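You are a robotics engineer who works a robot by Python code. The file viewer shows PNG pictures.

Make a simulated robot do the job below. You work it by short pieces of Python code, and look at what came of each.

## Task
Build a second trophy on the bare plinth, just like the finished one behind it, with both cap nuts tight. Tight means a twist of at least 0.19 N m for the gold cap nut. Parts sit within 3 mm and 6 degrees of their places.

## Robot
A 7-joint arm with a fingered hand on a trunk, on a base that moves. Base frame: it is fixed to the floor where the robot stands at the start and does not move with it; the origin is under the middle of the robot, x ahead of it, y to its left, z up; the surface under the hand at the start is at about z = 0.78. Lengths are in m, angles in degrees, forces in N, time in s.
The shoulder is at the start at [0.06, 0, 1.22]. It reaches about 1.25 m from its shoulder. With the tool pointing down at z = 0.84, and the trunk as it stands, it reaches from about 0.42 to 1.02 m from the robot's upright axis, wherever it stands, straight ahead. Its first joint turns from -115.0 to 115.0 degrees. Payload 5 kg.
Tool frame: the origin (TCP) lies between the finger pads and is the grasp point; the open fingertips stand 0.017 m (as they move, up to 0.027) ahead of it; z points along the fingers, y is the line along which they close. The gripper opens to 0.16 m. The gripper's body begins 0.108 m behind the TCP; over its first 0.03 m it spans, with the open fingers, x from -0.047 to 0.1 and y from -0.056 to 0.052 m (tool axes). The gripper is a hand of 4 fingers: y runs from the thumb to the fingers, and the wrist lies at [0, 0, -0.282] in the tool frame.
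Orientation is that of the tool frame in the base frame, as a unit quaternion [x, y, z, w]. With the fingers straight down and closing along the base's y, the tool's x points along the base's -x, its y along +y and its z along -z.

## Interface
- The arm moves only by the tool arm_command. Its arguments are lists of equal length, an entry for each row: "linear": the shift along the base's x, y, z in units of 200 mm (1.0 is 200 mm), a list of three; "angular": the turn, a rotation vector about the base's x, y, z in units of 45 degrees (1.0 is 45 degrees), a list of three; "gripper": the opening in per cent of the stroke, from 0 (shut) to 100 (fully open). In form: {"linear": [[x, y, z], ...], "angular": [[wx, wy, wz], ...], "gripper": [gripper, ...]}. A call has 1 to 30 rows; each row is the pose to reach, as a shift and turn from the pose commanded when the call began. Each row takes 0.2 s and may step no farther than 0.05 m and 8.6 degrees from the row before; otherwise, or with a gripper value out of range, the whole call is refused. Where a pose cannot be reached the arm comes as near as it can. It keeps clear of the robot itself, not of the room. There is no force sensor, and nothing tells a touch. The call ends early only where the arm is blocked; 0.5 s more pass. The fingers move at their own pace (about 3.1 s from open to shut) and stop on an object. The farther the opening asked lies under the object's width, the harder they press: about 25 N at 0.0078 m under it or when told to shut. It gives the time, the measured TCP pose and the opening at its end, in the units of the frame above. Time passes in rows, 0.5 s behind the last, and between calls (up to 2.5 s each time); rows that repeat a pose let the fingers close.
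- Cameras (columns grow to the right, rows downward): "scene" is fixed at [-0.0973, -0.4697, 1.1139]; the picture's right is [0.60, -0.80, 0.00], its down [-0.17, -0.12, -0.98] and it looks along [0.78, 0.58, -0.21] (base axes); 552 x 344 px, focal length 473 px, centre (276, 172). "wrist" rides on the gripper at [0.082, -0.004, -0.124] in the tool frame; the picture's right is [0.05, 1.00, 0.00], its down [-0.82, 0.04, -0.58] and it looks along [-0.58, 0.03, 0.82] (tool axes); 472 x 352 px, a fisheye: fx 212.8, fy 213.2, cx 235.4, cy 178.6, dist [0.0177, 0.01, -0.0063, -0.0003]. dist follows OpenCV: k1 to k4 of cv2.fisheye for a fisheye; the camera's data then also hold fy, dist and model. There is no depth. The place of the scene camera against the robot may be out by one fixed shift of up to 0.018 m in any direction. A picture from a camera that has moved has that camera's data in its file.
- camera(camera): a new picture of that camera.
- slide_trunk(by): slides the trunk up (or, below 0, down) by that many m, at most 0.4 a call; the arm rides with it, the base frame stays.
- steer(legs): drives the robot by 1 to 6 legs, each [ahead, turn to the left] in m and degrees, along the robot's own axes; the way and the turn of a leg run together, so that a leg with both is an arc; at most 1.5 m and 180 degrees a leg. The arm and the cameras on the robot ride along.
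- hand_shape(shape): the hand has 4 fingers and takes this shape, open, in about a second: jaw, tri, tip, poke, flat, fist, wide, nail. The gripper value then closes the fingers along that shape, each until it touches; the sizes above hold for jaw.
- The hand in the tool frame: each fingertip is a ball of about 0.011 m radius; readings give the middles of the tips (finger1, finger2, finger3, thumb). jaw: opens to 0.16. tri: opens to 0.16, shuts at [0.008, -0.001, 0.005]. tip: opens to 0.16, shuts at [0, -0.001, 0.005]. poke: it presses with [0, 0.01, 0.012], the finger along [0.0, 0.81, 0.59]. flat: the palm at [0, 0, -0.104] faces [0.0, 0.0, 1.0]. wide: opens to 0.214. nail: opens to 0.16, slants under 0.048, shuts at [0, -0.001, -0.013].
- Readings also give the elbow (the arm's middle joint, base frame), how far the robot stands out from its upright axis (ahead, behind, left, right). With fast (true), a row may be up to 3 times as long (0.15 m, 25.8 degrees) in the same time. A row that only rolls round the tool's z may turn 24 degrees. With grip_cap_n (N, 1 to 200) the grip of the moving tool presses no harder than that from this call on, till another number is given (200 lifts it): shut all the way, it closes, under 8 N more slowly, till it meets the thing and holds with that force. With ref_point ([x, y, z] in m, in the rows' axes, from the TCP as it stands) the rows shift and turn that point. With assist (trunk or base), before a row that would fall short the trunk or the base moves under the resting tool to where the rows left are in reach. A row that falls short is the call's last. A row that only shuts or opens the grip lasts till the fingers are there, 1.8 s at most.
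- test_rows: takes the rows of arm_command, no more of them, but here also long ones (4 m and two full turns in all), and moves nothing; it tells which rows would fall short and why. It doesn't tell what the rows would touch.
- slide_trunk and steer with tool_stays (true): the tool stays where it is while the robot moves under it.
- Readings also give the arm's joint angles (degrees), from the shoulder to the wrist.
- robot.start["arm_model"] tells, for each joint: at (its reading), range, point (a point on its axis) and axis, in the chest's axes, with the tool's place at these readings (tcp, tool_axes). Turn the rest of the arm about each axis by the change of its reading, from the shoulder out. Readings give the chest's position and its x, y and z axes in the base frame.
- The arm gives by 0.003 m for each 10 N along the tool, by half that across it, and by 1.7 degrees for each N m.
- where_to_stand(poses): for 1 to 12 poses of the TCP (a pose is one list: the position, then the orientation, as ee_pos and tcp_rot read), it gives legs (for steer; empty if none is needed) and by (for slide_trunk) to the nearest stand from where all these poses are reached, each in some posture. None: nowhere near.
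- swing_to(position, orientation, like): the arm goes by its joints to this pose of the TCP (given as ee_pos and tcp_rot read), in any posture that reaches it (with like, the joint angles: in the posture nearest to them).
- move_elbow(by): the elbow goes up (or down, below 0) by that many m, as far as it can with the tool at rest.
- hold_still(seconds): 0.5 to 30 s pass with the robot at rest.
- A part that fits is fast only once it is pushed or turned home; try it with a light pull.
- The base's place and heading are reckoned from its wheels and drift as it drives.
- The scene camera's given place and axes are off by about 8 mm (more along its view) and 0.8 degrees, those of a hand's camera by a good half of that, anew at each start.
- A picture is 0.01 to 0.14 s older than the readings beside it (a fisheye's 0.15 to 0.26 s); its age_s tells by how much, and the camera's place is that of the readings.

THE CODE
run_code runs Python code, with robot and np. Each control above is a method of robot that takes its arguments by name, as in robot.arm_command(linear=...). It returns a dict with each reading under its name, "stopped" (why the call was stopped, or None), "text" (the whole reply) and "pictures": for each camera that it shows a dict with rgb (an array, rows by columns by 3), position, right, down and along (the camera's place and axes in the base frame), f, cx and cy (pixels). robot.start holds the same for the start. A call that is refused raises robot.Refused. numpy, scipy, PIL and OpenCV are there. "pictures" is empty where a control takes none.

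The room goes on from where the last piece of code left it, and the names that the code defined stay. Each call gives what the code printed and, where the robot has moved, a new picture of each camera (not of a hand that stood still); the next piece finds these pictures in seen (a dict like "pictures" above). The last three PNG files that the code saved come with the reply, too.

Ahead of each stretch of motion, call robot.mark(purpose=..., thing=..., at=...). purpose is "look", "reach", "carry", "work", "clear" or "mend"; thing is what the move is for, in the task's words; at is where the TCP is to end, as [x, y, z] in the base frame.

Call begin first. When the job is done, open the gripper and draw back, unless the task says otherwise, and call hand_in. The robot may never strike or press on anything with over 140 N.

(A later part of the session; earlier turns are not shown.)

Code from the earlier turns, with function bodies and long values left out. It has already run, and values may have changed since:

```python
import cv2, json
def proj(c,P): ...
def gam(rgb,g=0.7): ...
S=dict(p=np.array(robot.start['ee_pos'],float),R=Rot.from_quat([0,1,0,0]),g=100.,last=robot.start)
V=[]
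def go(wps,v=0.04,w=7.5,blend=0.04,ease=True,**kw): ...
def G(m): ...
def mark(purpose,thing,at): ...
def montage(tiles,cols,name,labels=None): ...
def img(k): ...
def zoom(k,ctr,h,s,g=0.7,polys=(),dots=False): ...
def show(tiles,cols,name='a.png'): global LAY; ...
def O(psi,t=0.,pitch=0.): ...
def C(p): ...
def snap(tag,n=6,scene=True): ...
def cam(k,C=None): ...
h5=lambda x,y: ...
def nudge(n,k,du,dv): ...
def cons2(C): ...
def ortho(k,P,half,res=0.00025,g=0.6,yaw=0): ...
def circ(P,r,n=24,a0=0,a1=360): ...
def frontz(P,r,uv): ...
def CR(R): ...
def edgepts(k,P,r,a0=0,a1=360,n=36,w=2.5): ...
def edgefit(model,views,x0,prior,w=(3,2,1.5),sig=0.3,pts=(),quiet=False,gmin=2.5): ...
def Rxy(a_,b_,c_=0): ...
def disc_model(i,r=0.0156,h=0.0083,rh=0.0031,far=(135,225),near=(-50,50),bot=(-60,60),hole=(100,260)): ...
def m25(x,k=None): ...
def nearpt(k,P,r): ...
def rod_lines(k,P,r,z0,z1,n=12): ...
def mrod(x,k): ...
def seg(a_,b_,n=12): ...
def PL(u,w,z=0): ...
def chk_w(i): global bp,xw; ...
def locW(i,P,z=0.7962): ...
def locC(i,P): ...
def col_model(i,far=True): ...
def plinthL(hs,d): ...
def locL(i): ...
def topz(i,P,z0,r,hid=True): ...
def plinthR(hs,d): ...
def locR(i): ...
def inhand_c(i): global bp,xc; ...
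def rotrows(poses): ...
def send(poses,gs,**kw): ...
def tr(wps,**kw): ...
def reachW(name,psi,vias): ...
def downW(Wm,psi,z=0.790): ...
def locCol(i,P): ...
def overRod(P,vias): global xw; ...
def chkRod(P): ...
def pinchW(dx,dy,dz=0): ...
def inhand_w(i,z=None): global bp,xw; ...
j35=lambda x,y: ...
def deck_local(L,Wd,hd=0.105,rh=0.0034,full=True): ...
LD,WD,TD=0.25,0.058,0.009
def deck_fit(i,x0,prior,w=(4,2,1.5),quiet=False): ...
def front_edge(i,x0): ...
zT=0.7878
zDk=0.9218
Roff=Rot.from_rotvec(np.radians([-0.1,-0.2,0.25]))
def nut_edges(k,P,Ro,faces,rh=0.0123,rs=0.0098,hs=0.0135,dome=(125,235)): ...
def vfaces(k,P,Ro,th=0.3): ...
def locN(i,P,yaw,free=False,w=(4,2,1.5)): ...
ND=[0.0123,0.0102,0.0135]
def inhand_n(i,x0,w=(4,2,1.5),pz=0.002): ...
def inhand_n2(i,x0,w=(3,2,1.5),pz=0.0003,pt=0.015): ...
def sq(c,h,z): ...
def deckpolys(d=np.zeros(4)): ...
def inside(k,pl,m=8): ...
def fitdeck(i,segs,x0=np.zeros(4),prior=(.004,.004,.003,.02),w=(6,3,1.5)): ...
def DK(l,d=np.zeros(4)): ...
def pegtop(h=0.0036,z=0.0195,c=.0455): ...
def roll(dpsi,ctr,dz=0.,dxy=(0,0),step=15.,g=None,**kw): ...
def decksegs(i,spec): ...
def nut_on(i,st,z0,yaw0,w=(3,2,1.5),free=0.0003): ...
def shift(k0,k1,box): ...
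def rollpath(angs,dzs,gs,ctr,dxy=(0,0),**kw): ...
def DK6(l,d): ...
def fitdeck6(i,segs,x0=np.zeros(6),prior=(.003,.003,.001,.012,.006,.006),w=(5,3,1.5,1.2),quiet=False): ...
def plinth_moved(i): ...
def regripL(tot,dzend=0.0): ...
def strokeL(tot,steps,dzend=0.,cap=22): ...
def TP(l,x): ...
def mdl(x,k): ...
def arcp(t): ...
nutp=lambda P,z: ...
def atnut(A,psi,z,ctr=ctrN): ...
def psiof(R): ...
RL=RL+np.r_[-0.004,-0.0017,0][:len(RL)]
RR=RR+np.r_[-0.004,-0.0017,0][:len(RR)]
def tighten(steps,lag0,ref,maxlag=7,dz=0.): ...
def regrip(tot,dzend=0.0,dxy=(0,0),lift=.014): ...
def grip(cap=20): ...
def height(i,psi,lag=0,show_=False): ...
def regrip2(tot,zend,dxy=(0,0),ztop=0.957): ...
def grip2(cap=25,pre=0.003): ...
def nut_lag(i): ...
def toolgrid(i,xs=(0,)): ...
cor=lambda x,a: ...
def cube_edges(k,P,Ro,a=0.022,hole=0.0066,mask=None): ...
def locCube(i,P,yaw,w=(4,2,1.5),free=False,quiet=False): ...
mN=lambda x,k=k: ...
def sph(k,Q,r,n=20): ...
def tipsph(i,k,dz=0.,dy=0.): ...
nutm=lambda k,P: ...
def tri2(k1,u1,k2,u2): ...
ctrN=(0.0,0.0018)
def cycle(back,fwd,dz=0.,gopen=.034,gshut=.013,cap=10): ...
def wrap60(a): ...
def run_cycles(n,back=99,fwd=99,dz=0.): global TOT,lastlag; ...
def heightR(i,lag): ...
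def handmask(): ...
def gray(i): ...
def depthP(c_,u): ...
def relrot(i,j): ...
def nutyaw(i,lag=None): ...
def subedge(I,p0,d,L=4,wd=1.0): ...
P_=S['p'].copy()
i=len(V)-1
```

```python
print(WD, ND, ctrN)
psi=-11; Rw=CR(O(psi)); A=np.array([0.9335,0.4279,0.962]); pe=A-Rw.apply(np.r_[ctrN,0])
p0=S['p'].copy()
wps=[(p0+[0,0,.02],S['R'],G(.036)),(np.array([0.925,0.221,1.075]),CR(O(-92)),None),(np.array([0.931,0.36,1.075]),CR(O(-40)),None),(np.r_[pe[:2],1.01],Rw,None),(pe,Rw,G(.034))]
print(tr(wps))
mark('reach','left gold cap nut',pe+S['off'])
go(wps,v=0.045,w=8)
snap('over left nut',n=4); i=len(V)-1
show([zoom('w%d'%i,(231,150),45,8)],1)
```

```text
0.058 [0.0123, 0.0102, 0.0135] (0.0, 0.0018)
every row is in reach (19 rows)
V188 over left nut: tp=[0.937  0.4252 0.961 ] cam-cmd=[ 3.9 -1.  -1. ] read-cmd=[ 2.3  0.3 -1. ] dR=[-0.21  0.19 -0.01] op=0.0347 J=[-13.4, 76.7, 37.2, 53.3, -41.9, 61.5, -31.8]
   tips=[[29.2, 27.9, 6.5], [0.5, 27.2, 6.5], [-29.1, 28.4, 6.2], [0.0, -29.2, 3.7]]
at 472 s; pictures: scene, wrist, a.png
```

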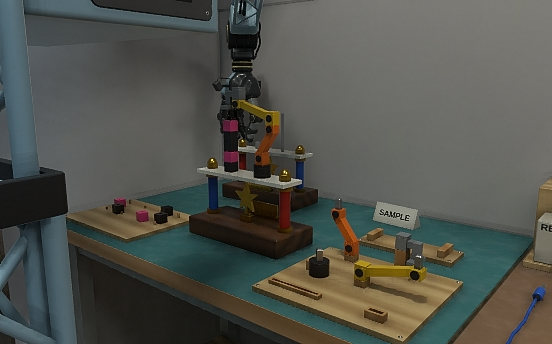

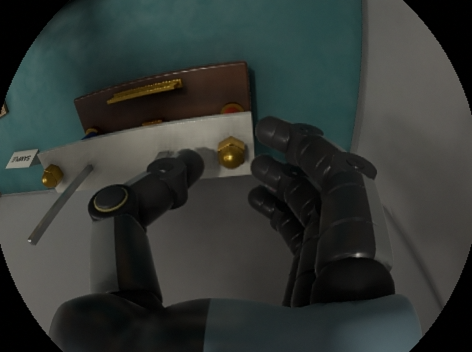

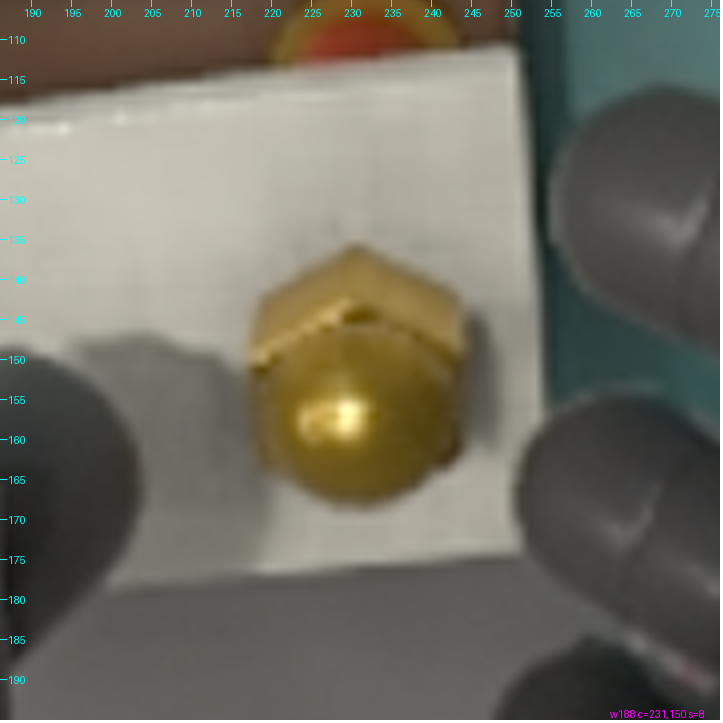

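```python
P_=S['p'].copy(); P_[2]=0.9450
mark('work','left gold cap nut: final tightening',P_+S['off'])
send([(P_+[0,0,.007],S['R']),(P_+[0,0,.002],S['R']),(P_,S['R'])],[G(.032),G(.028),G(.026)])
lag=grip2(25,0.006)
i=len(V)-1
show([zoom('w%d'%j,(231,160),40,8) for j in (i-1,i)],2)
```

```text
[[29.9, -3.6, 0.9], [-0.3, 20.7, 6.1], [-30.2, -6.7, 1.2], [0.8, -12.5, -0.1]]
V189 gripped: tp=[0.9352 0.424  0.9441] cam-cmd=[ 2.1 -2.1  5.1] read-cmd=[ 2.6 -1.4  4.8] dR=[-0.49  0.16  0.15] op=0.0057 J=[-13.9, 77.9, 36.5, 52.6, -42.1, 60.8, -31.9]
   tips=[[29.9, -3.6, 0.9], [-0.3, 20.7, 6.1], [-30.6, -7.6, 0.9], [-0.4, -11.6, 0.9]]
lag (-9.0, 234.3, 156.9, 0.09)
at 476 s; pictures: scene, wrist, a.png
```

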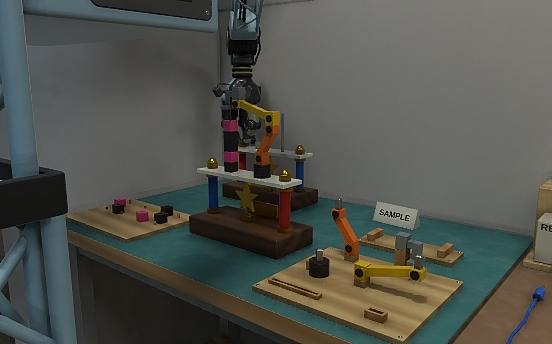

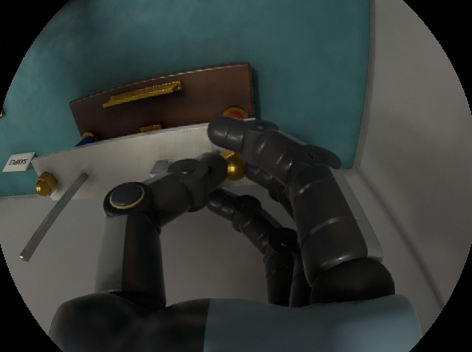

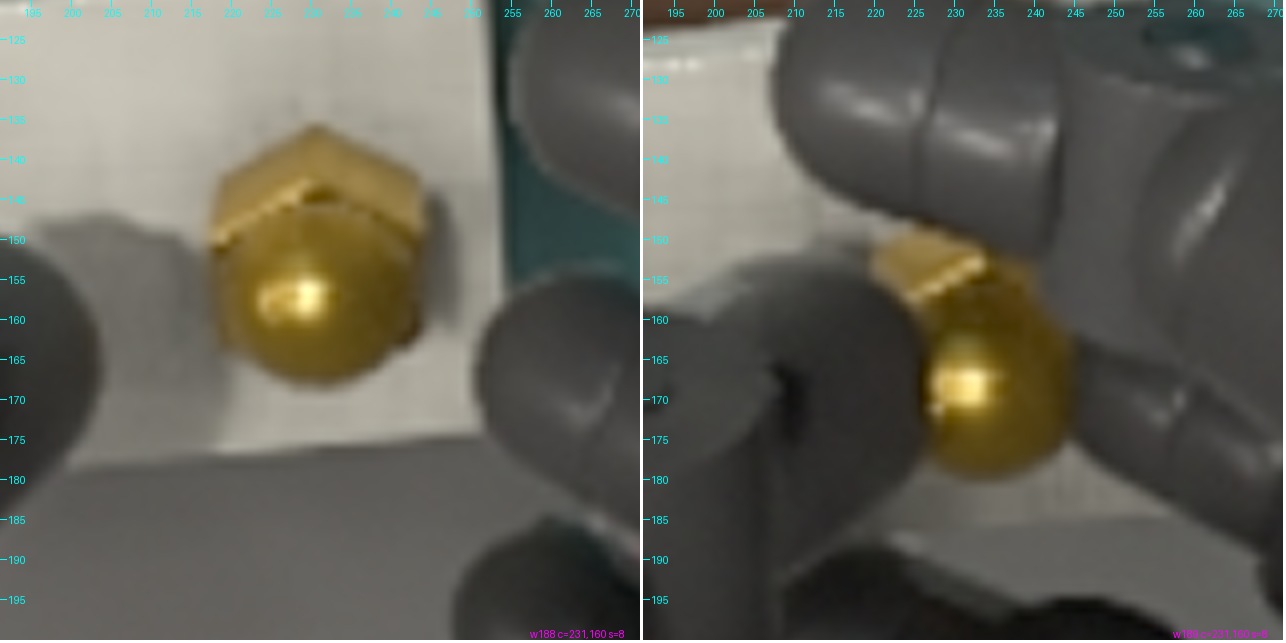

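```python
tighten([-20],0.0,(234.3,156.9))
```

```text
V190 turn: tp=[0.9386 0.4239 0.9433] cam-cmd=[ 6.  -2.5  4.3] read-cmd=[ 5.3 -2.1  6. ] dR=[-0.36  0.23  0.31] op=0.0062 J=[-14.6, 77.5, 34.7, 52.1, -39.7, 60.5, -13.3]
   tips=[[29.8, 0.4, 2.4], [-0.1, 20.1, 5.9], [-30.0, -3.0, 2.7], [-0.6, -13.5, 2.1]]
   lag [-17.  233.1 152.6   0.2] plinth [-0.02 -0.02]
at 477 s; pictures: scene, wrist, a.png
```

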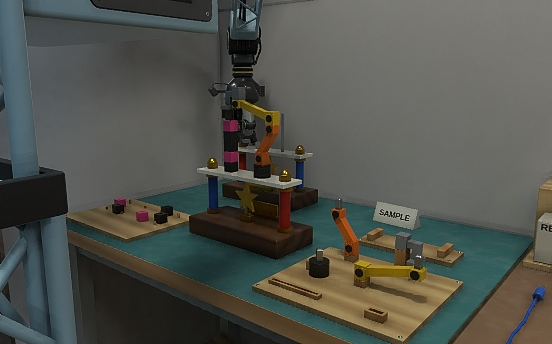

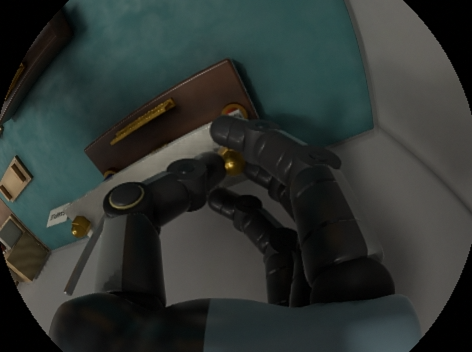

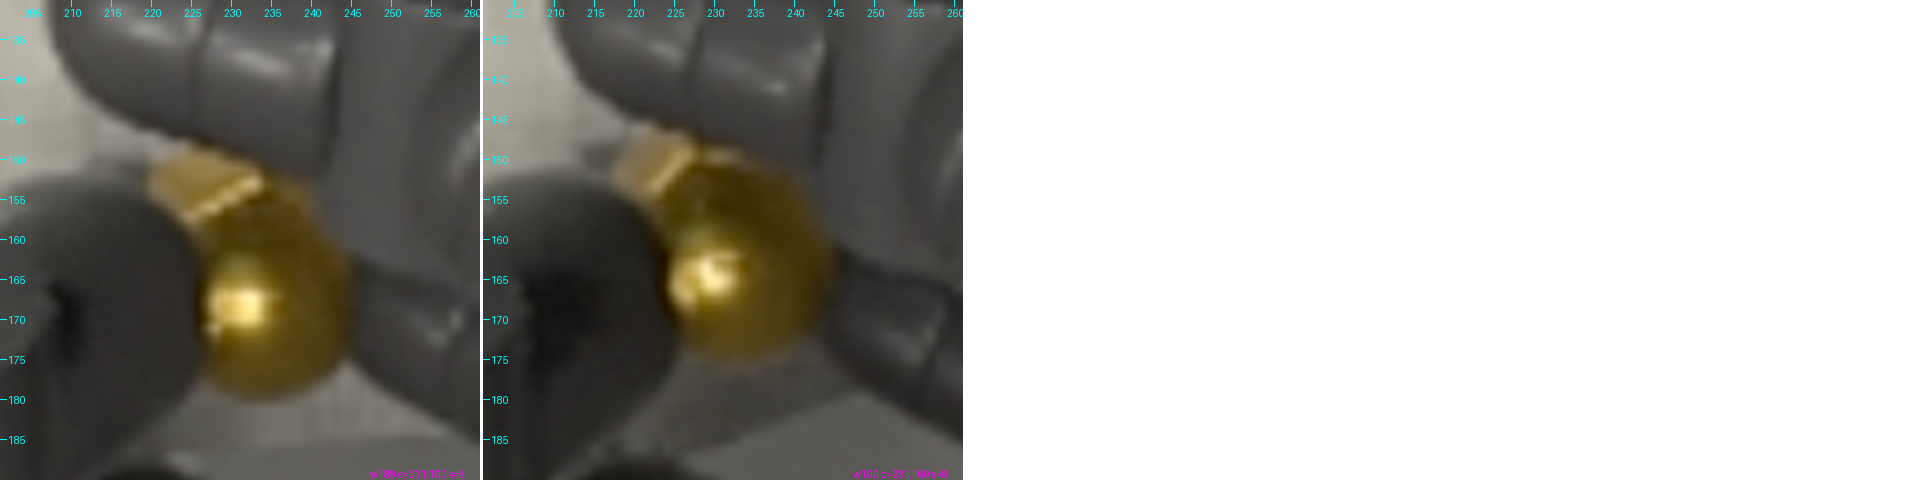

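```python
Pc=np.array([0.605,0.48,zT])
c=[]
for i,v in enumerate(V):
    try:
        k='w%d'%i; c_=cam(k); u=proj(c_,Pc)[0]; d=np.linalg.norm(c_['position']-Pc)
        if d<0.33 and np.hypot(u[0]-235,u[1]-178)<200 and 0<u[1]<300: c.append((i,v['tag'],round(d,2),u.round().tolist(),round(psiof(v['tR']))))
    except Exception as e: pass
for x in c: print(x)
```

```text
(24, 'above W1', np.float64(0.27), [231.0, 236.0], 45)
(25, 'at W1', np.float64(0.25), [228.0, 264.0], 45)
(26, 'W1 pinched', np.float64(0.25), [227.0, 264.0], 45)
(27, 'W1 lifted', np.float64(0.28), [229.0, 227.0], 45)
(28, 'W1 wait', np.float64(0.28), [229.0, 227.0], 45)
(34, 'above W4', np.float64(0.16), [121.0, 46.0], 93)
(35, 'at W4', np.float64(0.15), [111.0, 42.0], 93)
(36, 'W4 lifted', np.float64(0.2), [142.0, 37.0], 93)
(43, 'at red', np.float64(0.25), [305.0, 191.0], 50)
(44, 'red lifted', np.float64(0.3), [295.0, 165.0], 50)
(49, 'at blue', np.float64(0.18), [280.0, 26.0], 87)
(55, 'above W2', np.float64(0.17), [222.0, 130.0], -93)
(56, 'at washer', np.float64(0.14), [220.0, 147.0], -93)
(57, 'missed W2', np.float64(0.19), [221.0, 118.0], -93)
(58, 'at washer', np.float64(0.14), [217.0, 146.0], -93)
(62, 'above W3', np.float64(0.2), [181.0, 174.0], -49)
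(63, 'at washer', np.float64(0.17), [171.0, 190.0], -49)
(75, 'above nut B', np.float64(0.21), [139.0, 163.0], 84)
(76, 'at nut B', np.float64(0.2), [131.0, 168.0], 85)
(77, 'nut B lifted', np.float64(0.22), [146.0, 148.0], 85)
(140, 'over nut A', np.float64(0.25), [247.0, 216.0], 16)
(141, 'at nut A', np.float64(0.23), [254.0, 233.0], 12)
(142, 'nut A lifted', np.float64(0.26), [251.0, 211.0], 12)
(143, 'at nut A', np.float64(0.23), [239.0, 230.0], 22)
(144, 'pinched', np.float64(0.23), [240.0, 229.0], 22)
(145, 'pinched', np.float64(0.23), [240.0, 230.0], 22)
(146, 'nut A lifted', np.float64(0.24), [239.0, 222.0], 22)
at 477 s; pictures: none, as the robot has not moved
```

```python
tiles=[ortho('w%d'%i,np.r_[0.605,0.475,zT],0.125,res=0.0004) for i in (77,140,62)]
montage(tiles,3,'a.png')
montage([cv2.resize(gam(np.array(img('w%d'%i)),0.7),None,fx=2,fy=2,interpolation=cv2.INTER_CUBIC) for i in (77,140)],2,'b.png')
```

```text
at 477 s; pictures: a.png, b.png
```

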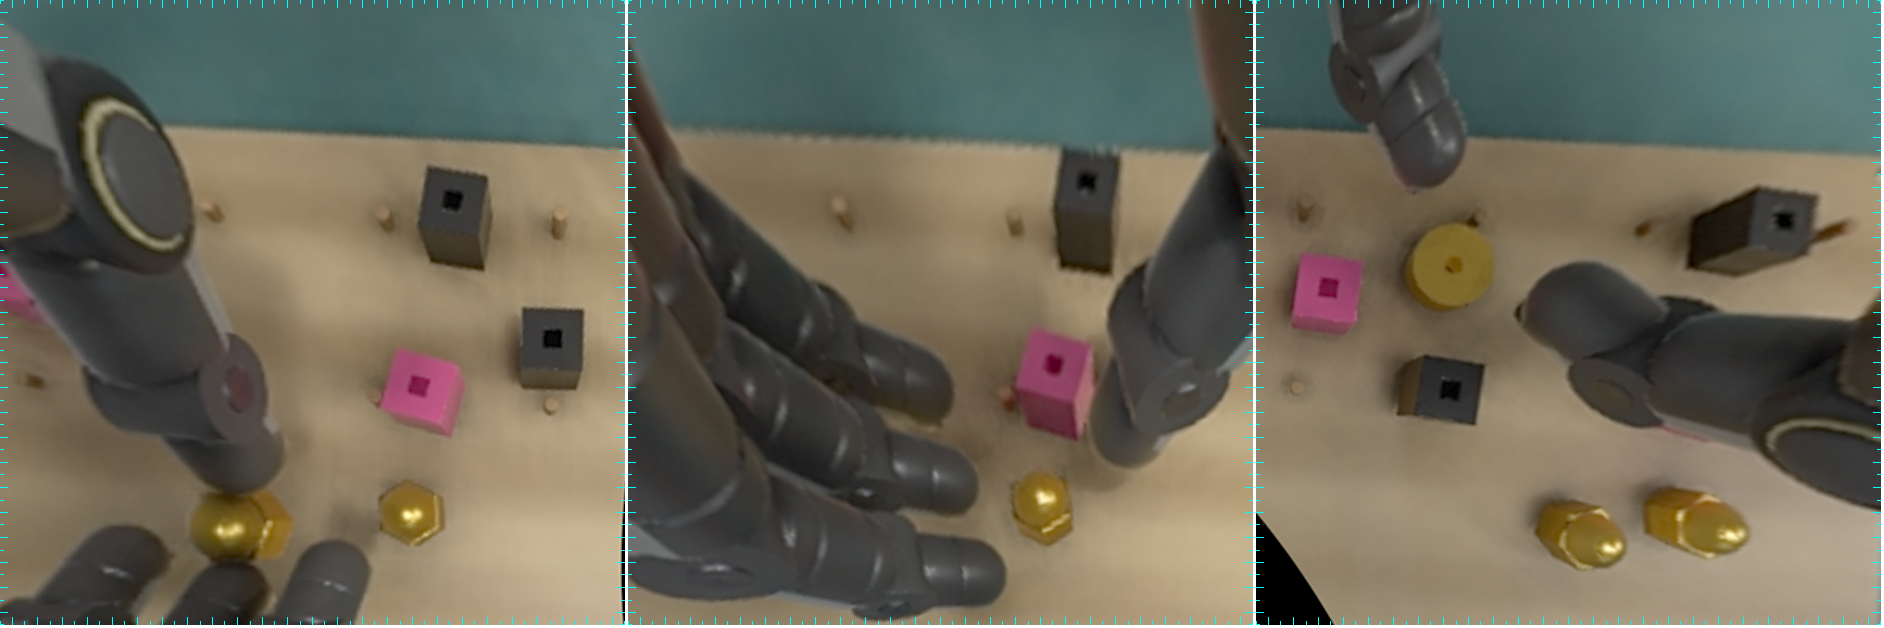

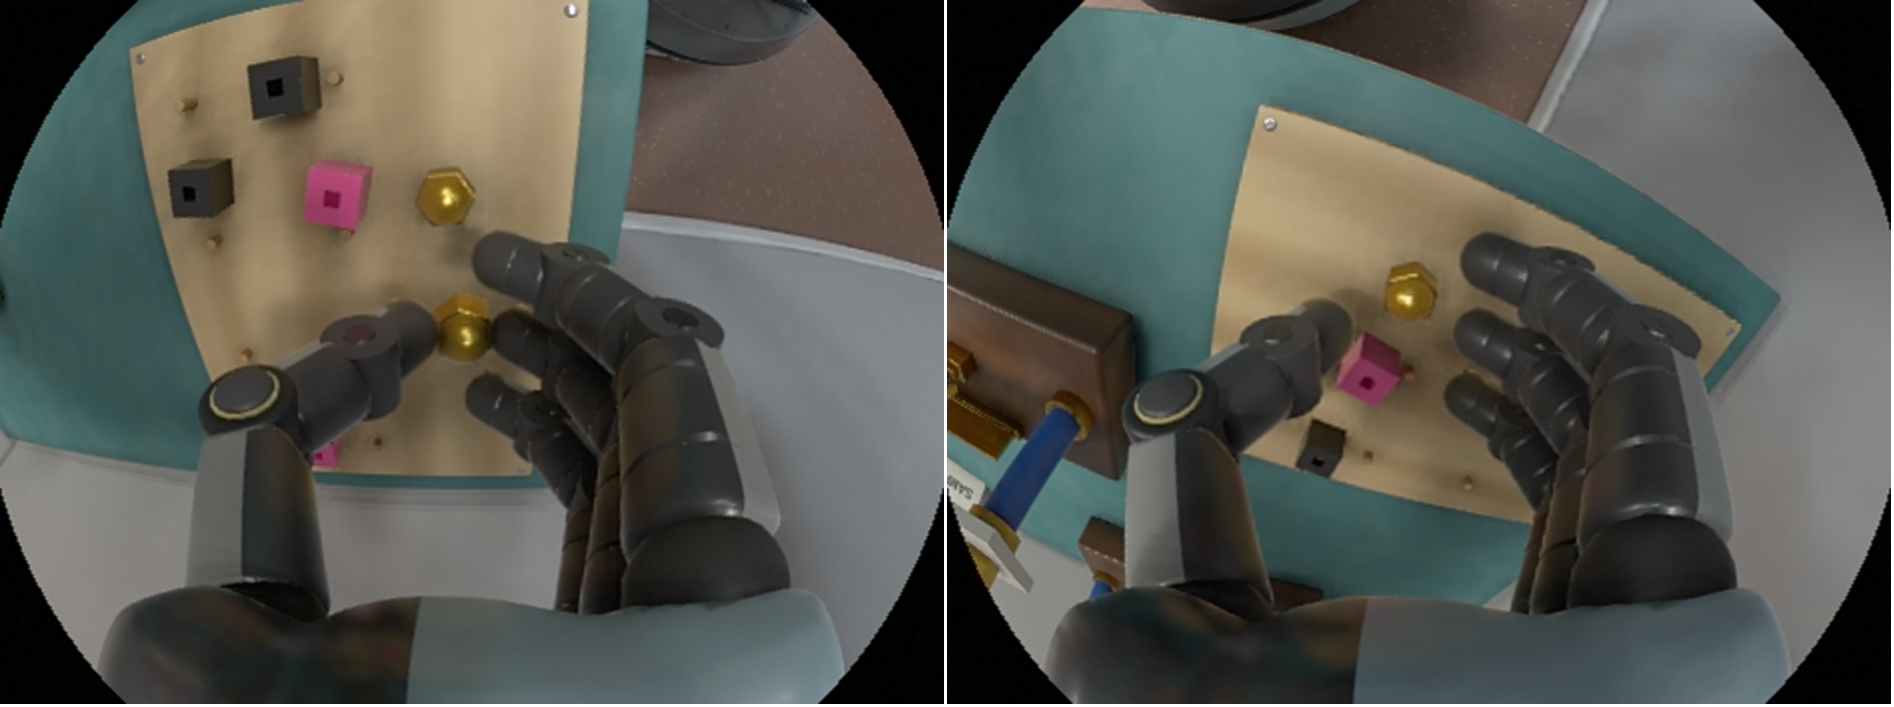

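```python
mark('clear','left gold cap nut',S['p']+S['off']+[0,0,0.03])
P_=S['p'].copy()
send([(P_+[0,0,.003],S['R']),(P_+[0,0,.007],S['R']),(P_+[0,0,.016],S['R'])],[G(.02),G(.032),G(.036)])
snap('left nut released',n=3); i=len(V)-1
show([zoom('w%d'%j,(231,150),40,8) for j in (188,i)],2,'b.png')
S['off']=np.array([0.003,0.001,-0.0027])
K3=np.array([0.574,0.530,zT]); psi=82; Rw=CR(O(psi)); pe=C(np.r_[K3[:2],0.848])-Rw.apply([0,0.002,0])
wps=[(S['p']+[0,0,.035],S['R'],G(.036)),(np.array([0.80,0.47,0.99]),CR(O(15)),None),(pe+[0.015,-.003,.05],CR(O(76)),None),(pe,Rw,G(.036))]
print(tr(wps))
mark('reach','first black cube',pe+S['off'])
go(wps,v=0.045,w=8)
snap('over K3',n=6); i=len(V)-1
P,yw,E,cd=locCube(i,K3,-8,free=True); print(P,yw,cd)
show([zoom('w%d'%i,P+[0,0,.011],30,10,polys=E,dots=True),zoom('w%d'%i,P+[0,0,.011],75,4)],2)
```

```text
V191 left nut released: tp=[0.9346 0.4269 0.9539] cam-cmd=[ 2.   0.5 -1.1] read-cmd=[ 2.   1.6 -1.3] dR=[-0.16  0.34  0.19] op=0.0264 J=[-14.4, 76.3, 34.7, 53.3, -39.2, 60.4, -13.0]
   tips=[[30.0, 19.2, 5.7], [0.2, 28.4, 7.3], [-29.4, 15.7, 6.2], [0.1, -26.7, 3.5]]
every row is in reach (18 rows)
V192 over K3: tp=[0.5748 0.5315 0.8491] cam-cmd=[ 1.8  2.7 -1.6] read-cmd=[ 1.7  3.7 -1.7] dR=[-0.4  -0.28  0.17] op=0.0366 J=[-21.9, 74.2, 42.2, 95.0, -72.0, 43.1, -69.9]
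   tips=[[30.1, 28.3, 6.2], [0.5, 29.2, 5.9], [-30.3, 27.7, 6.0], [0.1, -30.8, 4.6]]
edgefit rms 0.72 x [ 0.5744  0.5296 -0.1542  0.0213  0.0061] sd [0.0001 0.0001 0.0091 0.0001 0.0002]
[0.5744 0.5296 0.7878] -8.837388897544622 [0.0213 0.0061]
at 483 s; pictures: scene, wrist, b.png, a.png
```

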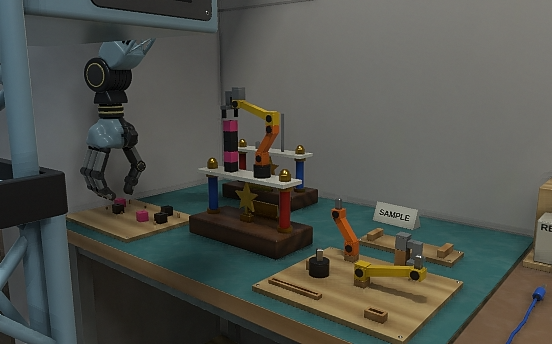

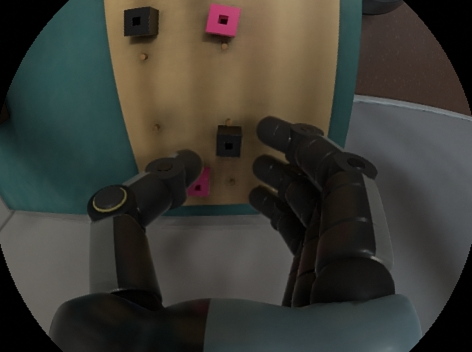

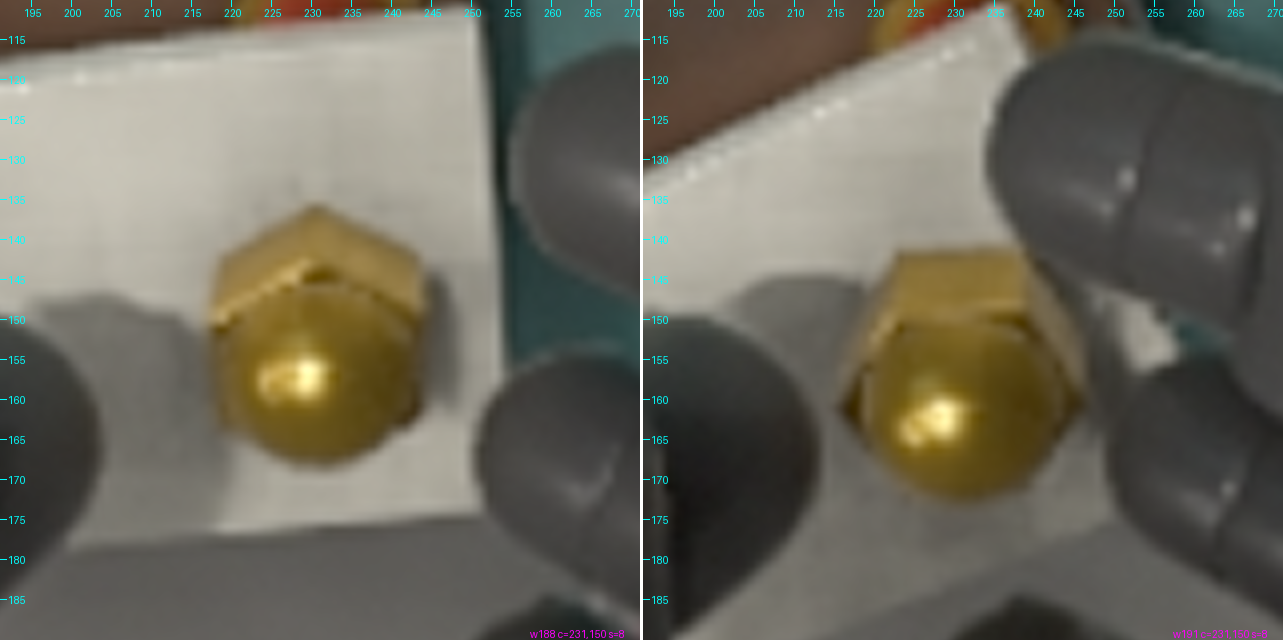

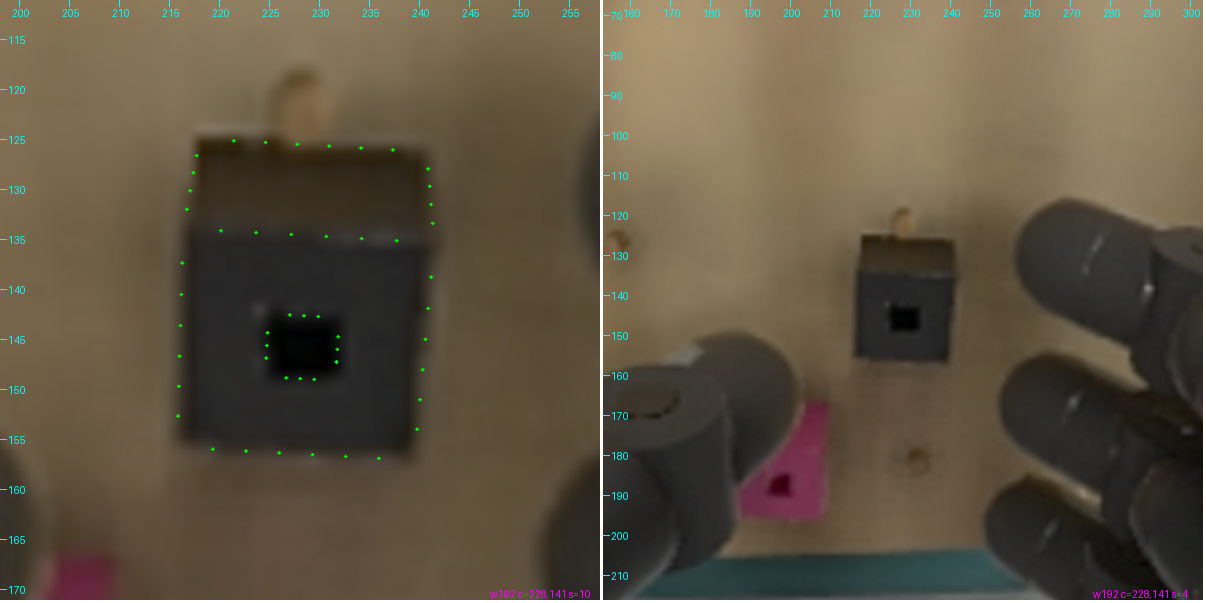

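```python
out=[]
for i in (188,191):
    k='w%d'%i; c_=cam(k)
    out.append(ortho(k,np.r_[RL[:2],zDk+0.0114],0.022,res=0.00008,g=0.7))
for i in (184,187):
    k='w%d'%i
    out.append(ortho(k,np.r_[RR[:2],zDk+0.0114],0.022,res=0.00008,g=0.7))
montage(out,2,'a.png')
```

```text
at 483 s; pictures: a.png
```

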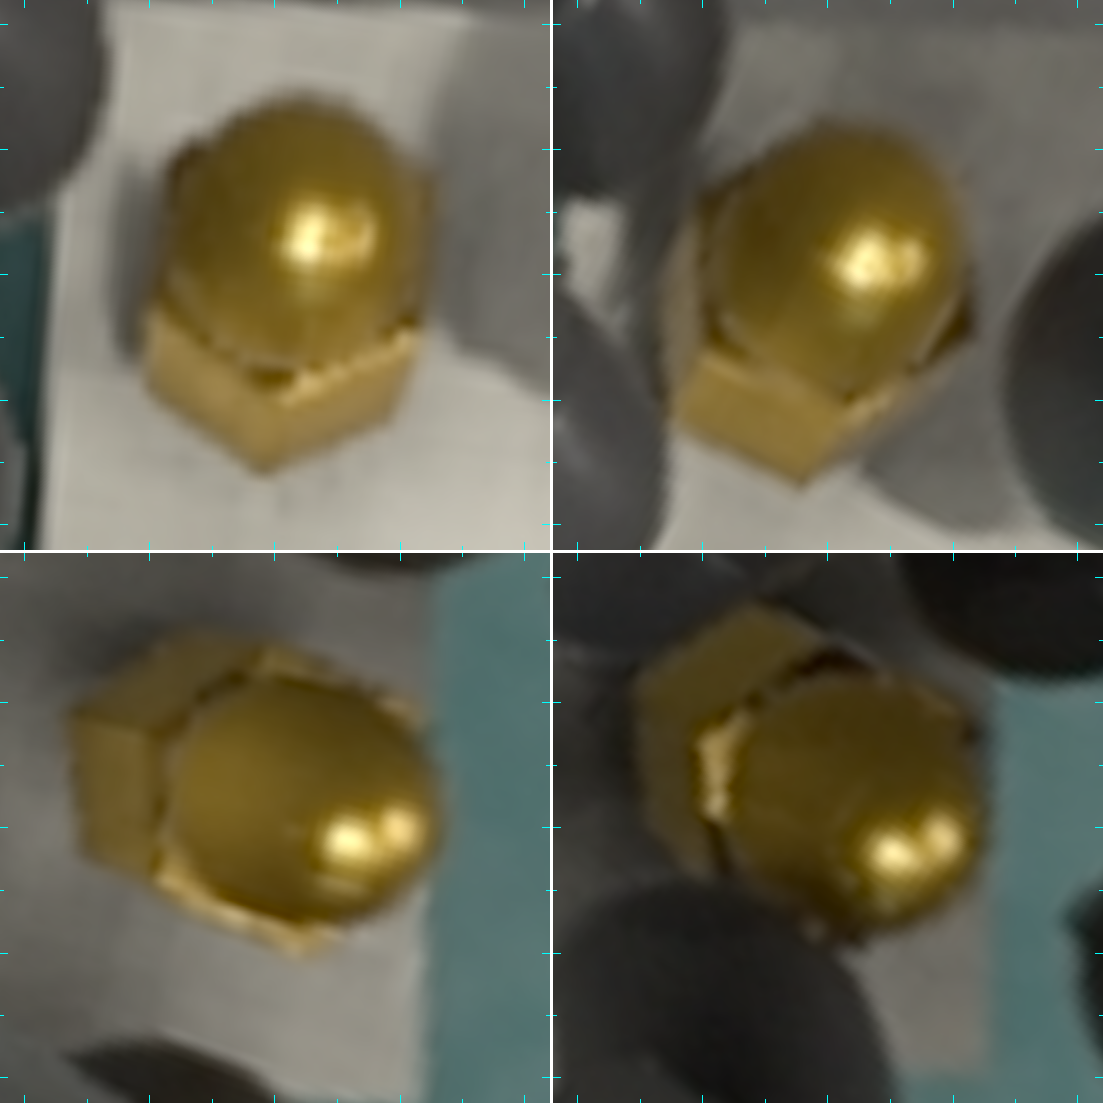

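```python
out=[]
for i in (188,189,190,191):
    k='w%d'%i
    out.append(ortho(k,np.r_[RL[:2],zDk+0.0114],0.019,res=0.00008,g=0.55))
montage(out,4,'a.png')
for i in range(118,141): print(i,V[i]['tag'],round(psiof(Roff*V[i]['cR'])),V[i]['cp'].round(4),((V[i]['p']-V[i]['cp'])*1000).round(1),(V[i]['tips'][:,1]*1000).round(1))
```

```text
118 turn 48 [0.9345 0.4266 0.9463] [4.  1.2 2.3] [  8.   22.2   8.1 -17.3]
119 turn 30 [0.9341 0.4263 0.9463] [4.8 3.8 1.4] [ 13.3  19.8  14.  -18.1]
120 regrip low 2 [0.9343 0.4261 0.9425] [2.4 2.2 0.1] [ 26.2  25.2  26.3 -27. ]
121 gripped low -7 [0.9341 0.4261 0.9425] [0.8 1.4 0.1] [ 11.4  22.5  25.1 -20.6]
122 gripped low -7 [0.9346 0.4261 0.9445] [ 1.3  0.1 -1.7] [ 11.4  22.5  23.6 -19.8]
123 gripped low -7 [0.9351 0.4261 0.9449] [ 2.4  0.6 -1. ] [ 12.9  22.3  13.9 -19.8]
124 preload -7 [0.9351 0.4261 0.9414] [1.  0.7 2. ] [  6.2  22.3   7.1 -18. ]
125 turn -17 [0.9348 0.4262 0.9414] [ 3.4 -0.2  2.1] [  6.2  22.3   7.1 -18. ]
126 turn -27 [0.9346 0.4263 0.9414] [ 3.2 -0.2  2. ] [  6.2  22.5   7.1 -18. ]
127 turn -41 [0.9342 0.4265 0.9414] [ 1.  -0.4  2.9] [  6.2  22.5   7.1 -18. ]
128 turn -55 [0.934  0.4268 0.9414] [ 0.8 -0.2  2.7] [  6.2  22.5   7.1 -18. ]
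129 turn -69 [0.9338 0.4271 0.9414] [ 0.2 -0.   2.2] [  6.2  22.5   7.1 -18. ]
130 turn -83 [0.9337 0.4275 0.9414] [ 0.4 -0.1  0.8] [  6.2  22.5   7.1 -18. ]
131 turn -97 [0.9337 0.4279 0.9414] [1.3 1.8 2.1] [  6.2  22.5   7.1 -18. ]
132 turn -108 [0.9338 0.4282 0.9414] [1.4 2.3 2.3] [  6.2  22.5   7.1 -18. ]
133 turn -119 [0.9339 0.4285 0.9414] [1.4 2.5 2.4] [  6.2  22.5   7.1 -18. ]
134 turn -130 [0.9341 0.4287 0.9414] [2.3 3.4 0.7] [  6.2  22.6   7.1 -18. ]
135 turn -141 [0.9343 0.4289 0.9414] [2.4 3.7 1.4] [  6.2  22.6   7.1 -16.5]
136 pull -141 [0.9343 0.4289 0.9479] [ 1.6  4.8 -1.7] [  5.5  23.7   6.  -15.8]
137 gripped 111 [0.9348 0.4284 0.9428] [5.2 1.4 2.3] [  7.   22.9   8.4 -18.2]
138 turn 96 [0.9349 0.428  0.9428] [5.4 1.5 2.3] [  7.   22.2   8.4 -17.4]
139 turn 81 [0.9349 0.4276 0.9428] [5.9 2.9 2.7] [  7.   22.2   8.4 -17.4]
140 over nut A 16 [0.5219 0.4301 0.839 ] [ 3.2  0.9 -3.1] [ 27.7  29.6  27.5 -30.7]
at 483 s; pictures: a.png
```

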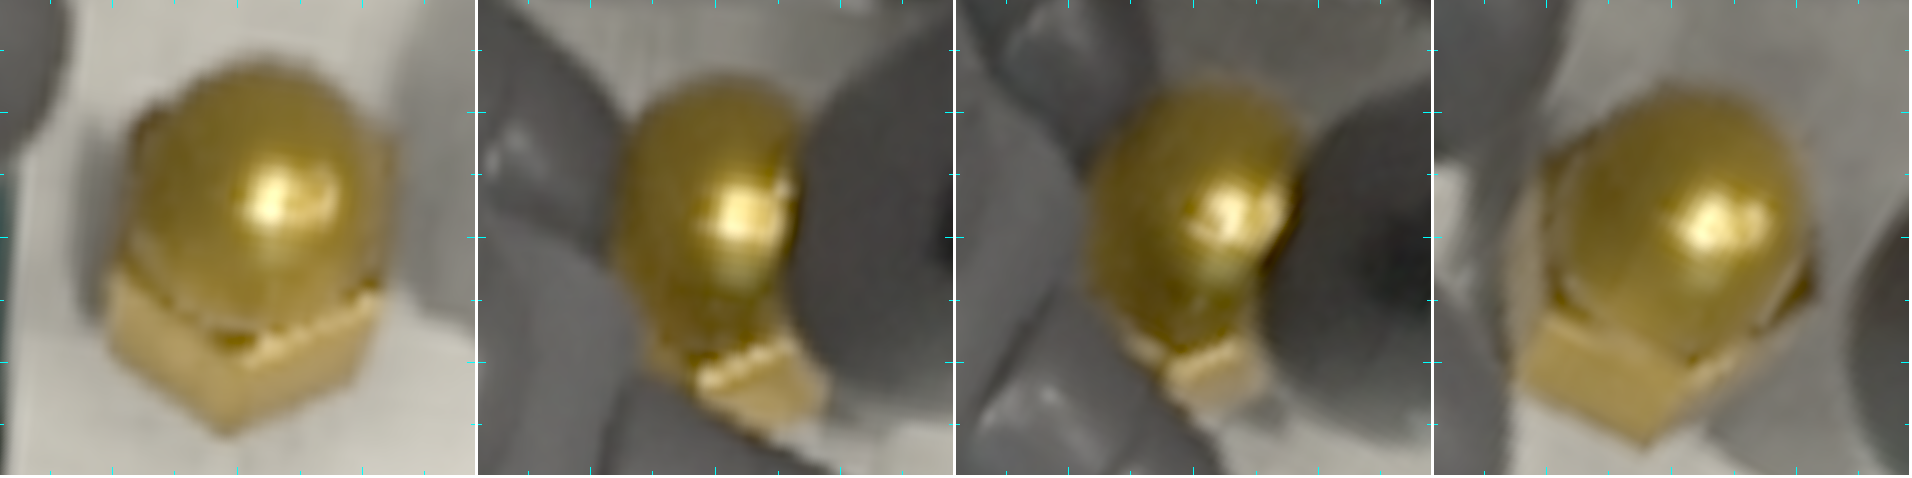

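```python
for i in range(0,80): 
    v=V[i]; print(i,v['tag'],round(psiof(v['tR'])),v['p'][2],v['op'],(v['tips']*1000).round(0).astype(int).tolist())
```

```text
0 start 0 1.1154 0.1601 [[30, 90, 7], [0, 90, 6], [-30, 90, 7], [0, -92, 4]]
1 way1 -45 1.0994 0.1243 [[31, 70, 6], [0, 71, 6], [-30, 71, 6], [0, -75, 4]]
2 above plate -90 0.9504 0.0618 [[30, 41, 6], [0, 41, 6], [-30, 41, 6], [0, -44, 4]]
3 at plate -93 0.8099 0.0259 [[30, 22, 6], [0, 22, 6], [-30, 21, 5], [0, -23, 3]]
4 plate gripped -93 0.8099 0.0097 [[30, 12, 5], [0, 14, 5], [-30, 13, 5], [1, -9, 0]]
5 plate lifted -93 0.9101 0.0076 [[30, 12, 4], [0, 12, 5], [-29, 12, 5], [0, -8, 1]]
6 before drive -93 1.0107 0.0076 [[30, 12, 4], [0, 12, 5], [-29, 12, 5], [0, -8, 1]]
7 after drive -93 1.0112 0.0076 [[30, 12, 4], [0, 12, 5], [-29, 12, 5], [0, -8, 1]]
8 over plinth -92 0.9909 0.0075 [[30, 12, 4], [0, 12, 5], [-29, 12, 5], [0, -8, 1]]
9 over slot -92 0.8881 0.0075 [[30, 12, 4], [0, 12, 5], [-29, 12, 5], [0, -8, 1]]
10 at slot -92 0.854 0.0059 [[30, 13, 6], [0, 12, 5], [-29, 12, 5], [0, -8, 1]]
11 plate in -92 0.843 0.0056 [[30, 13, 6], [0, 12, 5], [-29, 12, 6], [0, -8, 1]]
12 plate pressed -92 0.8415 0.0057 [[30, 13, 6], [0, 13, 6], [-29, 12, 6], [0, -8, 1]]
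13 plate pull -92 0.8436 0.0056 [[30, 13, 6], [0, 12, 7], [-29, 12, 6], [0, -11, 2]]
14 plate pull2 -92 0.8469 0.0044 [[30, 13, 6], [0, 12, 7], [-30, 12, 6], [0, -12, 3]]
15 plate left -92 0.8944 0.0302 [[30, 26, 6], [0, 26, 6], [-30, 26, 6], [0, -27, 4]]
16 at star -93 0.8484 0.0265 [[30, 23, 6], [-1, 23, 6], [-30, 24, 6], [0, -25, 4]]
17 star lifted -92 0.942 0.0011 [[30, 9, 6], [0, 11, 7], [-31, 10, 6], [0, -13, 4]]
18 star over socket -95 0.9038 0.0011 [[30, 9, 6], [-1, 11, 5], [-31, 10, 6], [0, -13, 4]]
19 star at rim -95 0.8968 0.0013 [[30, 9, 6], [-1, 11, 5], [-31, 10, 6], [0, -13, 4]]
20 star in -95 0.8831 0.0012 [[30, 9, 6], [-1, 11, 5], [-31, 10, 6], [0, -13, 4]]
21 star left -95 0.976 0.0366 [[30, 28, 6], [0, 28, 6], [-30, 29, 6], [0, -30, 4]]
22 way to left tray 0 1.0284 0.1593 [[30, 116, -8], [0, 89, 7], [-30, 117, -8], [1, -89, 5]]
23 over left tray 87 0.9901 0.1218 [[30, 121, -12], [1, 69, 7], [-29, 121, -12], [0, -73, 5]]
24 above W1 45 0.8349 0.0473 [[30, 121, -11], [0, 32, -12], [-29, 123, -14], [0, -38, -11]]
25 at W1 45 0.7926 0.0411 [[30, 125, -15], [0, 31, -12], [-30, 124, -15], [0, -34, -14]]
26 W1 pinched 45 0.791 0.0233 [[30, 103, -1], [0, 20, -12], [-30, 109, -2], [0, -25, -15]]
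27 W1 lifted 45 0.8478 0.0203 [[31, 100, 2], [0, 20, -12], [-30, 99, 1], [0, -25, -14]]
28 W1 wait 45 0.8474 0.0203 [[31, 100, 2], [0, 20, -12], [-30, 99, 1], [0, -25, -14]]
29 W1 over rod L 87 0.9638 0.0203 [[31, 100, 2], [0, 18, -12], [-30, 100, 2], [0, -25, -14]]
30 W1 at tip L 87 0.9429 0.0203 [[31, 100, 2], [0, 18, -12], [-30, 100, 2], [0, -25, -14]]
31 W1 on tip L 87 0.929 0.0204 [[31, 100, 2], [0, 18, -12], [-30, 100, 2], [0, -25, -14]]
32 W1 on rod L 87 0.8898 0.0203 [[31, 100, 2], [0, 18, -12], [-30, 100, 2], [0, -25, -14]]
33 W1 left 87 0.9574 0.0395 [[30, 122, -12], [0, 30, -12], [-31, 123, -14], [0, -33, -14]]
34 above W4 93 0.8085 0.0395 [[30, 122, -12], [0, 30, -12], [-31, 123, -14], [0, -33, -14]]
35 at W4 93 0.7905 0.0395 [[30, 122, -12], [0, 30, -12], [-31, 123, -14], [0, -33, -14]]
36 W4 lifted 93 0.843 0.0197 [[30, 110, -3], [0, 21, -12], [-30, 104, 1], [0, -24, -13]]
37 W4 over rod R 87 0.9739 0.0198 [[30, 110, -3], [0, 21, -12], [-30, 104, 1], [0, -24, -13]]
38 W4 at tip R 87 0.9411 0.0198 [[30, 110, -3], [0, 21, -12], [-30, 104, 1], [0, -24, -13]]
39 W4 at tip R 2 87 0.94 0.0198 [[30, 110, -3], [0, 21, -12], [-30, 104, 1], [0, -24, -13]]
40 W4 on tip R 87 0.9266 0.02 [[30, 110, -3], [0, 21, -12], [-30, 104, 1], [0, -23, -12]]
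41 W4 down R 87 0.8326 0.0197 [[30, 110, -3], [0, 20, -12], [-30, 104, 1], [0, -23, -12]]
42 W4 left 87 0.9564 0.039 [[30, 124, -14], [0, 30, -11], [-30, 125, -15], [0, -33, -14]]
43 at red 50 0.8467 0.039 [[30, 124, -14], [0, 30, -11], [-30, 125, -15], [0, -33, -14]]
44 red lifted 50 0.9044 0.0167 [[30, 97, 4], [1, 17, -12], [-31, 102, 3], [0, -22, -14]]
45 red over rod L 87 0.985 0.0167 [[30, 97, 4], [1, 17, -12], [-31, 102, 3], [0, -22, -14]]
46 red on rod L 87 0.966 0.0168 [[30, 97, 4], [1, 17, -12], [-31, 102, 3], [-1, -22, -15]]
47 red down 87 0.88 0.0168 [[30, 97, 4], [0, 16, -13], [-31, 102, 3], [-1, -22, -15]]
48 red left 87 0.9646 0.0395 [[30, 125, -15], [0, 30, -12], [-30, 120, -10], [0, -33, -14]]
49 at blue 87 0.8384 0.0395 [[30, 125, -15], [0, 30, -12], [-30, 124, -15], [0, -33, -14]]
50 blue over rod R 87 0.9884 0.0175 [[30, 99, 3], [0, 18, -12], [-30, 102, 2], [0, -23, -14]]
51 blue at tip R 87 0.9836 0.0175 [[30, 99, 3], [0, 18, -12], [-30, 102, 2], [0, -23, -14]]
52 blue on rod R 87 0.9663 0.0162 [[30, 99, 3], [0, 18, -11], [-30, 105, 1], [0, -23, -14]]
53 blue down 87 0.8797 0.0161 [[30, 96, 3], [1, 17, -11], [-30, 104, 1], [0, -22, -14]]
54 blue left 87 0.9653 0.0385 [[29, 125, -16], [0, 30, -12], [-30, 125, -14], [0, -33, -14]]
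55 above W2 -93 0.8219 0.0385 [[29, 125, -16], [0, 30, -12], [-30, 125, -14], [0, -33, -14]]
56 at washer -93 0.7899 0.0395 [[29, 125, -16], [0, 30, -11], [-30, 125, -14], [0, -33, -14]]
57 missed W2 -93 0.8424 0.0091 [[30, 120, -10], [0, 14, -12], [-30, 125, -14], [0, -18, -14]]
58 at washer -93 0.7899 0.0387 [[30, 125, -15], [0, 29, -11], [-30, 125, -14], [0, -33, -14]]
59 washer over rod 0 0.9428 0.0229 [[30, 100, 2], [0, 21, -12], [-30, 109, -3], [0, -26, -14]]
60 washer levelled 0 0.9412 0.0229 [[30, 100, 2], [0, 21, -12], [-30, 109, -3], [0, -26, -14]]
61 washer on tip 0 0.9258 0.0233 [[30, 100, 2], [0, 21, -12], [-30, 109, -3], [0, -26, -14]]
62 above W3 -49 0.8207 0.0393 [[30, 125, -15], [-1, 31, -12], [-30, 124, -15], [0, -33, -14]]
63 at washer -49 0.7914 0.0393 [[30, 125, -15], [-1, 31, -12], [-30, 124, -15], [0, -33, -14]]
64 washer over rod 0 0.9461 0.0195 [[30, 112, -2], [1, 19, -10], [-30, 107, -1], [0, -25, -14]]
65 washer on tip 0 0.9254 0.0197 [[30, 112, -2], [1, 19, -10], [-30, 107, -1], [0, -25, -14]]
66 washers done 0 1.0193 0.1563 [[30, 93, 6], [0, 89, 7], [-30, 90, 6], [0, -88, 6]]
67 above deck -92 0.8568 0.0846 [[30, 53, 6], [0, 53, 5], [-30, 53, 6], [0, -56, 4]]
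68 at deck -93 0.8097 0.074 [[30, 50, 6], [0, 48, 6], [-30, 48, 6], [1, -49, 4]]
69 deck gripped -92 0.8109 0.055 [[30, 38, 7], [0, 36, 6], [-30, 37, 6], [0, -40, 4]]
70 deck lifted -92 0.8404 0.0526 [[31, 37, 6], [0, 36, 7], [-30, 36, 8], [0, -40, 4]]
71 deck over rods -92 0.9504 0.0524 [[31, 37, 6], [0, 36, 7], [-30, 36, 6], [0, -40, 4]]
72 deck at tips -92 0.9425 0.0524 [[31, 37, 6], [0, 36, 7], [-30, 36, 6], [0, -40, 4]]
73 deck on rods -92 0.932 0.0524 [[31, 37, 6], [0, 36, 7], [-30, 36, 6], [0, -40, 4]]
74 deck left -92 1.0061 0.0769 [[30, 49, 6], [0, 49, 6], [-30, 49, 6], [0, -50, 3]]
75 above nut B 84 0.8217 0.0368 [[30, 28, 5], [0, 28, 6], [-31, 28, 6], [1, -30, 4]]
76 at nut B 85 0.8101 0.0304 [[30, 25, 6], [0, 27, 5], [-30, 26, 6], [0, -26, 3]]
77 nut B lifted 85 0.8455 0.0166 [[30, 14, 4], [0, 23, 7], [-30, 14, 5], [0, -19, 3]]
78 nutB over left stud 115 0.971 0.0167 [[30, 14, 4], [0, 23, 7], [-30, 14, 5], [0, -19, 3]]
79 nutB on stud 115 0.9472 0.0157 [[30, 14, 5], [0, 23, 7], [-30, 14, 5], [1, -17, 3]]
at 483 s; pictures: none, as the robot has not moved
```

```python
show([zoom('w%d'%i,(231,175),50,6,g=0.55) for i in (24,34,36,55,57,59)],3)
montage([cv2.resize(gam(np.array(img('w%d'%i)),0.7),None,fx=2,fy=2,interpolation=cv2.INTER_CUBIC) for i in (36,61)],2,'b.png')
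```

```text
at 483 s; pictures: a.png, b.png
```

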